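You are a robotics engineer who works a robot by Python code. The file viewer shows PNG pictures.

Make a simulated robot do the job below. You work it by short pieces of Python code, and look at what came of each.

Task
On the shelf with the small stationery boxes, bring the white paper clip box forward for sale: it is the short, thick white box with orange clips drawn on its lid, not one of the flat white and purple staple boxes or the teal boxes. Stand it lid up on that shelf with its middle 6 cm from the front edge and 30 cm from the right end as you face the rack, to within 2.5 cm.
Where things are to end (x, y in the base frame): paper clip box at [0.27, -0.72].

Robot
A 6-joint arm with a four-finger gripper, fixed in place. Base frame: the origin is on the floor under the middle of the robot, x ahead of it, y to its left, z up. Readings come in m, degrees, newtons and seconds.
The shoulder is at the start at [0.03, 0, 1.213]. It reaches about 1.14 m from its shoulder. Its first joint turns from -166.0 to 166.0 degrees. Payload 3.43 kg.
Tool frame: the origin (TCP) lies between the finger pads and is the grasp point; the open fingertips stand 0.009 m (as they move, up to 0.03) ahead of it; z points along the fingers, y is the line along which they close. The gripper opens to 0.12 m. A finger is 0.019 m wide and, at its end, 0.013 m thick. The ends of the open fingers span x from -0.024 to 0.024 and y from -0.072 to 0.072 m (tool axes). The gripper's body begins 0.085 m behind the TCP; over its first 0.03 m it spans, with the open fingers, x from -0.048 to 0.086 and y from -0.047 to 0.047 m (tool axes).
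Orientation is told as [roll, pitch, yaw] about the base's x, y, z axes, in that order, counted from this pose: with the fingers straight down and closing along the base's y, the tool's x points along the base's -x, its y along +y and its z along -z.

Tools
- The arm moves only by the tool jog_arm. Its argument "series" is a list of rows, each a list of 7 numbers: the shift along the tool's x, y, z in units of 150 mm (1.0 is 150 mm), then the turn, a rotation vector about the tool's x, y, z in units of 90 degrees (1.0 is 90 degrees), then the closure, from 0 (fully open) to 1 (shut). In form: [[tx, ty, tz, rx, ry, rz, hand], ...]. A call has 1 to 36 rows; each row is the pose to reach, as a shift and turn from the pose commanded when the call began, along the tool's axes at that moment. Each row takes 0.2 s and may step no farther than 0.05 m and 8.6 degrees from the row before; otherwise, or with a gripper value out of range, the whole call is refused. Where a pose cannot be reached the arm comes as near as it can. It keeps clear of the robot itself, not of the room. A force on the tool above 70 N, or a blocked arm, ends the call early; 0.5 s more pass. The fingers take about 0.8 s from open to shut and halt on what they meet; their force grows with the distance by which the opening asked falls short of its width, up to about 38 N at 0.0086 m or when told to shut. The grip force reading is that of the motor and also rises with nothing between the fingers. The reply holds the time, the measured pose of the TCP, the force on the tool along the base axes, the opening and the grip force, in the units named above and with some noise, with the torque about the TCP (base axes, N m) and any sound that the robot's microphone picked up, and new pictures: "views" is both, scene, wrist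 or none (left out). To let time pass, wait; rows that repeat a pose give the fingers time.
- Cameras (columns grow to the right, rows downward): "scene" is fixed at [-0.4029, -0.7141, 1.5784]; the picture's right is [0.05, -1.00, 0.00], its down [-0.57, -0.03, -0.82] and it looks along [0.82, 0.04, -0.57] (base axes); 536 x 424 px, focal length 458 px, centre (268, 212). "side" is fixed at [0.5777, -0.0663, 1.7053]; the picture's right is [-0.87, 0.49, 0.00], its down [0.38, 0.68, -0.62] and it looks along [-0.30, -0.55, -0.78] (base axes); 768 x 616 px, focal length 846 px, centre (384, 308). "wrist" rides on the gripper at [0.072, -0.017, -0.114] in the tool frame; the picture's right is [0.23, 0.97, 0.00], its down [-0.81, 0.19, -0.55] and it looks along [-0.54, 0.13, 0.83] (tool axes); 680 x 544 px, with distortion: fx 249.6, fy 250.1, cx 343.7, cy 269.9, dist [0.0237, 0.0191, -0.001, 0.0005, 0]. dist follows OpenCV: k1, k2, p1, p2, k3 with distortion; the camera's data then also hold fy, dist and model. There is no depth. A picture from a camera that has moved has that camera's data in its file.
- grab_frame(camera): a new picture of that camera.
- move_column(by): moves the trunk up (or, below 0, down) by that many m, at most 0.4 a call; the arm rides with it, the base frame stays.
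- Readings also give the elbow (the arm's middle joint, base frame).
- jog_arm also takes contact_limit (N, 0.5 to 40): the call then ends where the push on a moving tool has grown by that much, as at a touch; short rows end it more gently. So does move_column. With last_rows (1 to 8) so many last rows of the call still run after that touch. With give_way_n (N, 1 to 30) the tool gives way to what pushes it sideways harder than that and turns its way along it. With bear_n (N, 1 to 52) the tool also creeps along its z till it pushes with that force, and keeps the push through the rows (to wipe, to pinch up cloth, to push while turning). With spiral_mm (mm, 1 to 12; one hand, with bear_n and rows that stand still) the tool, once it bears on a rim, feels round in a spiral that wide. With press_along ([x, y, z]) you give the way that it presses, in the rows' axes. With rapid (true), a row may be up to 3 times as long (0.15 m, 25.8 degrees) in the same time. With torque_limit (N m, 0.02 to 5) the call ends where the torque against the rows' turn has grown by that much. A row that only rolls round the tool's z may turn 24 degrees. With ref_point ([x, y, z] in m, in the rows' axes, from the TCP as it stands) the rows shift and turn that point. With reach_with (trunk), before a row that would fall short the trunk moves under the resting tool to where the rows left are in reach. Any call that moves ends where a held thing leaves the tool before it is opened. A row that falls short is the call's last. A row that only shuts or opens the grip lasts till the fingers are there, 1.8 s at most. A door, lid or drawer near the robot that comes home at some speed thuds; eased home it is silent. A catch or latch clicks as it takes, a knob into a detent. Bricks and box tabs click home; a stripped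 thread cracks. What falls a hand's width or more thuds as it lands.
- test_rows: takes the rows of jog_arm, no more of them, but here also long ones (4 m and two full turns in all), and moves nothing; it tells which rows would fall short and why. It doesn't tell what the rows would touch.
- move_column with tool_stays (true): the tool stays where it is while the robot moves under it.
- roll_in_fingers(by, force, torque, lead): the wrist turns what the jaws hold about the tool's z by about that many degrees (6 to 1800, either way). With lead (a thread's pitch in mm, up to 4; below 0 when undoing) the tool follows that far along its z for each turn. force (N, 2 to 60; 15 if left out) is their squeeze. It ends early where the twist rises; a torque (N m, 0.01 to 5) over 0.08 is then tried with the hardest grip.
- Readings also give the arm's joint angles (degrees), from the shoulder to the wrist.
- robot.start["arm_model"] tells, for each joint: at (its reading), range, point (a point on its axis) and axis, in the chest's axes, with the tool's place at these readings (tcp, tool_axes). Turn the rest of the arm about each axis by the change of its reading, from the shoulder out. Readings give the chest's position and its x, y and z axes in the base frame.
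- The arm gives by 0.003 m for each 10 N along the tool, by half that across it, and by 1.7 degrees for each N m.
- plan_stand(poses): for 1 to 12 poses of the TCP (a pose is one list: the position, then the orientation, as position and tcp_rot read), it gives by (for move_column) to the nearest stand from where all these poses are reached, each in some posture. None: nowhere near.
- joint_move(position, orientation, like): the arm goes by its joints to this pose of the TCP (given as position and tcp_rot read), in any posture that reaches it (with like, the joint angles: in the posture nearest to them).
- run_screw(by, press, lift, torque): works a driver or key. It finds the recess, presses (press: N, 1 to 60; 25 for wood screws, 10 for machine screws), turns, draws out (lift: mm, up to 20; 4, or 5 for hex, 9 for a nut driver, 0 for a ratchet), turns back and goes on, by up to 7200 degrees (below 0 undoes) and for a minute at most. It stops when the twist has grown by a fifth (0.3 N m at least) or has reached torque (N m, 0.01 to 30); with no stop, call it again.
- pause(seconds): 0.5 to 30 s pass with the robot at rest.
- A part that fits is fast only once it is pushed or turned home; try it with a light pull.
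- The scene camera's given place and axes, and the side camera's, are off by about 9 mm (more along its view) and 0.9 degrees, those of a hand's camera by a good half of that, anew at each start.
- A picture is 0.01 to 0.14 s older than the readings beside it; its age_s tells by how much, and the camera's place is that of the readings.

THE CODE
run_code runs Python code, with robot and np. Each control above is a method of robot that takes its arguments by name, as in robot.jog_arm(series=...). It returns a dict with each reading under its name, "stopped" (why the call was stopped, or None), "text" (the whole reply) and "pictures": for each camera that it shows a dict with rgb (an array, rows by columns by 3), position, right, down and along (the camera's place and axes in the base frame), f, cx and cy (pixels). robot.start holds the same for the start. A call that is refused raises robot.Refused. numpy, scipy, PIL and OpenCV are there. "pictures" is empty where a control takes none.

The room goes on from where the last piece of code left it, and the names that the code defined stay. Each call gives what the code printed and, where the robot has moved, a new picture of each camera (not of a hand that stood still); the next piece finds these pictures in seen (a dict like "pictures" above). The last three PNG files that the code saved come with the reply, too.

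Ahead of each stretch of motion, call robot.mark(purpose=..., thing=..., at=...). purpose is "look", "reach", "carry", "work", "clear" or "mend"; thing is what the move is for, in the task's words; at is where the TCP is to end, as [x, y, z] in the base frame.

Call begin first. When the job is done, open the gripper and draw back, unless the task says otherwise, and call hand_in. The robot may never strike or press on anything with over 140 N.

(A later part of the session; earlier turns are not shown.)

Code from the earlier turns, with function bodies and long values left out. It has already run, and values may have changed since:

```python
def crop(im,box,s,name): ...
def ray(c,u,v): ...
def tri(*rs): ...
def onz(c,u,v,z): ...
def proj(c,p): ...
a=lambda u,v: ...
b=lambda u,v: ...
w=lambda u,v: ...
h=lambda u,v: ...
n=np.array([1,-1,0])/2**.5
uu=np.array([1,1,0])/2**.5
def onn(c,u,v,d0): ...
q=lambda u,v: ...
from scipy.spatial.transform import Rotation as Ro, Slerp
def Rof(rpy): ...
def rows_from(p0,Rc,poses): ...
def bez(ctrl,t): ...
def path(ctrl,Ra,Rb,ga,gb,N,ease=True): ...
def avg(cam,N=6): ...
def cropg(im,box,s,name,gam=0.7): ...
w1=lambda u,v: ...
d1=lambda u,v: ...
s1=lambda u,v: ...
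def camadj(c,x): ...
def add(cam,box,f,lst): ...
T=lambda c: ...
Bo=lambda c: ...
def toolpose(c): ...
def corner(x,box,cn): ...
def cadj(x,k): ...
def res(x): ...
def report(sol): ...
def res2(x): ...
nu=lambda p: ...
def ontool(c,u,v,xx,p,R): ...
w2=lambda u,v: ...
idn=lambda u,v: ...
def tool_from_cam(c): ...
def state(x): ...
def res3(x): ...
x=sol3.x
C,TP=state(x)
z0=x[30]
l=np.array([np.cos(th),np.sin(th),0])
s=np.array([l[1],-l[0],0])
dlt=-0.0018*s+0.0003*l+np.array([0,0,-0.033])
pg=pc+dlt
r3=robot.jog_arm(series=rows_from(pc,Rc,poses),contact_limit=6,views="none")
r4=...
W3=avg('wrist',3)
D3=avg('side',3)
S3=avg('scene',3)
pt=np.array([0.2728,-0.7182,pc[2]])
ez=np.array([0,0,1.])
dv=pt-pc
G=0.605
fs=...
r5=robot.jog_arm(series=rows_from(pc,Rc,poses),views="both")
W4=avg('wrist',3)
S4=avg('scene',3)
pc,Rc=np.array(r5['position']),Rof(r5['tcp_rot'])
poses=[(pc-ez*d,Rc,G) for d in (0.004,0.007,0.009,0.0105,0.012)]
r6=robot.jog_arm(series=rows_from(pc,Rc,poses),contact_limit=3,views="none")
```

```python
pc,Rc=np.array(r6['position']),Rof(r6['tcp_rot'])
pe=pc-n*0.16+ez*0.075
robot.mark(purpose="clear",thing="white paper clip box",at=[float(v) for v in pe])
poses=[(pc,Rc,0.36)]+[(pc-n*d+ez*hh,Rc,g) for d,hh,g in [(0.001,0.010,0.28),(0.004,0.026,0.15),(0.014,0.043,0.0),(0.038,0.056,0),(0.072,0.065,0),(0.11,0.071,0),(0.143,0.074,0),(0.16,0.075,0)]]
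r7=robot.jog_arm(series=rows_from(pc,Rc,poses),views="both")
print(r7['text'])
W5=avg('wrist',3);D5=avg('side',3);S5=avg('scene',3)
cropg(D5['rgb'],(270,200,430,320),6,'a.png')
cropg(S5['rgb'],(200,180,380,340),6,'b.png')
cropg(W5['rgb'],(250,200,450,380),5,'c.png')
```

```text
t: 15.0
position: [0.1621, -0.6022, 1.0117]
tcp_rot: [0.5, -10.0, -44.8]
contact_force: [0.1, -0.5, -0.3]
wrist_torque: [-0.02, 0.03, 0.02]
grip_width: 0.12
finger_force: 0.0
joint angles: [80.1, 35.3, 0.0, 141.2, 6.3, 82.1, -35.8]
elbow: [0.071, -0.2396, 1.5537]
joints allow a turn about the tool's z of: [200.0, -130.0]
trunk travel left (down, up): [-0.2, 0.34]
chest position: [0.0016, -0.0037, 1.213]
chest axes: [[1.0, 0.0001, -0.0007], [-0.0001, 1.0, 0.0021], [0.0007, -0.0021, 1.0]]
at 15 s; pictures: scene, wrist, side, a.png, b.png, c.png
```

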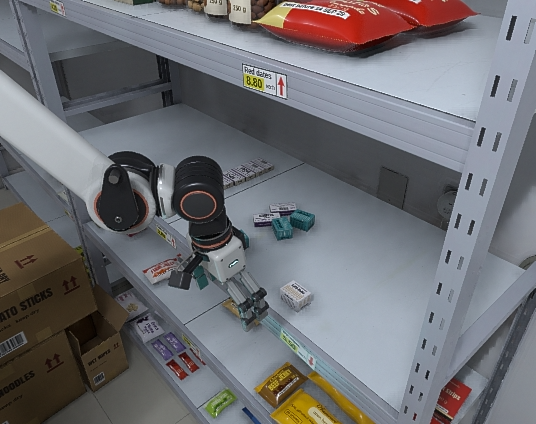

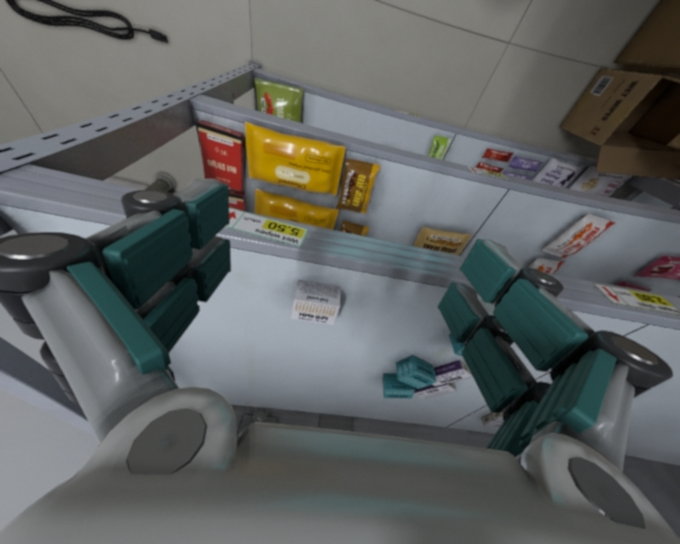

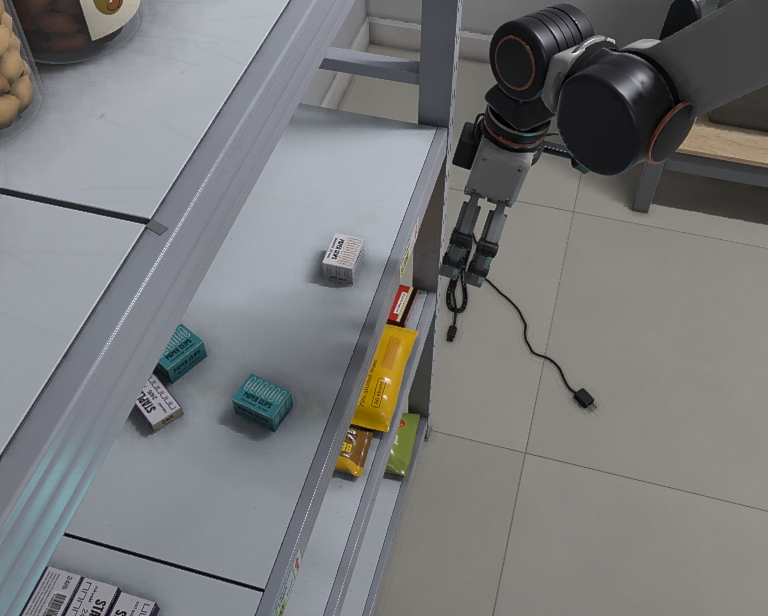

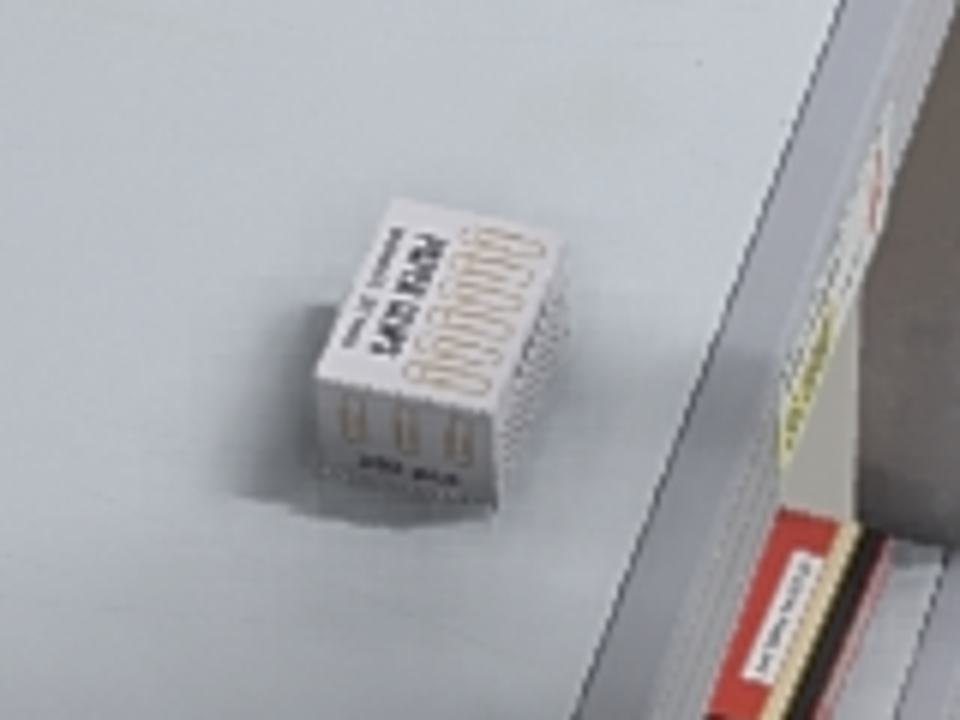

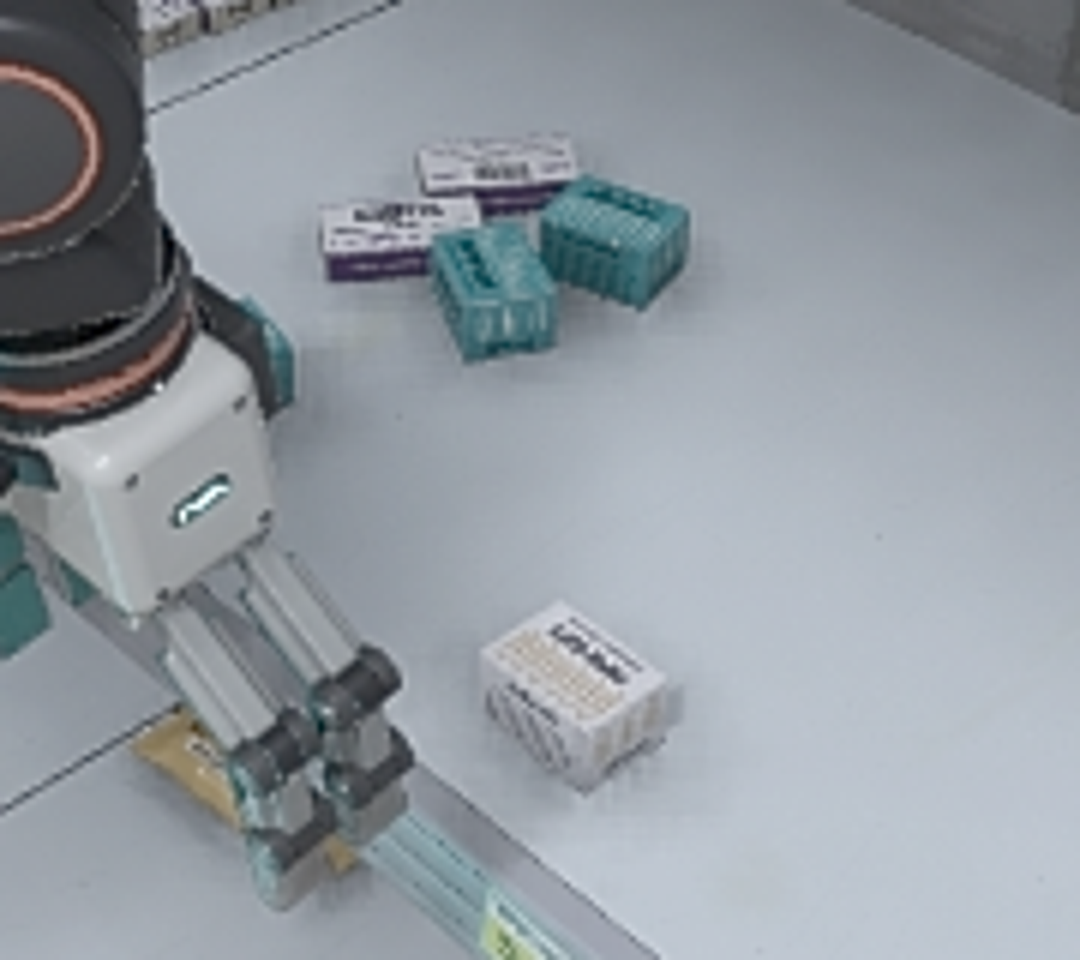

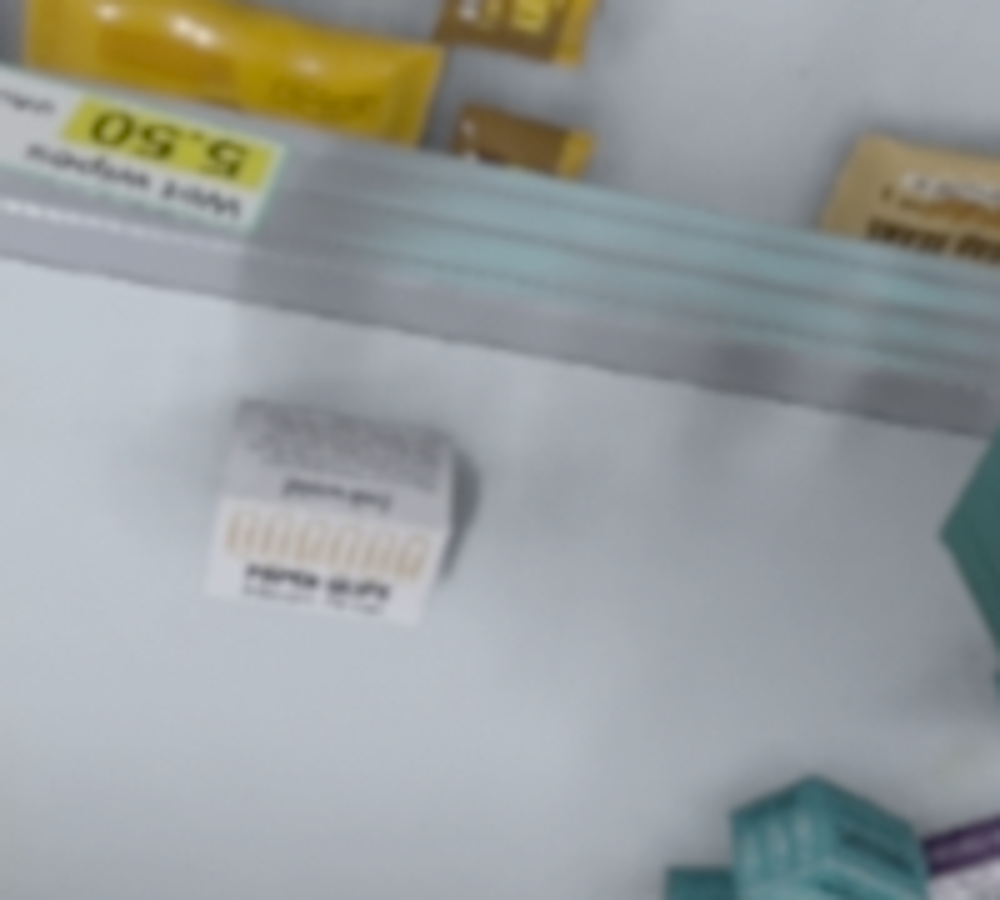

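```python
zt=z0+x[29]
cD=np.mean([onz(C['D'],270+u/6,200+v/6,zt) for u,v in[(393,198),(565,232),(495,415),(316,375)]],0)
cS=np.mean([onz(C['S'],200+u/6,180+v/6,zt) for u,v in[(480,650),(560,600),(668,675),(588,730)]],0)
cW=np.mean([onz(camadj(W5,x[12:18]),250+u/5,200+v/5,zt) for u,v in[(220,497),(449,532),(417,625),(205,594)]],0)
print(cD,cS,cW)
pe_=np.mean([onz(C['D'],*h(*p),z0)@n for p in[(872,260),(528,1182)]]);bo=np.mean([onz(C['D'],*h(*p),z0)@n for p in[(893,258),(556,1187)]]);re=onz(C['D'],*h(600,208),z0)@uu
print('from board edge',cD@n-pe_,'from beam face',cD@n-bo,'from right end',cD@uu-re)
```

```text
[ 0.2709 -0.716   0.9275] [ 0.274  -0.7189  0.9275] [ 0.2719 -0.7162  0.9275]
from board edge 0.048797931164602515 from beam face 0.06278351958721673 from right end 0.2937361215456287
at 15 s; pictures: none, as the robot has not moved
```

Request:
hand_in()

```text
Handed in.
```

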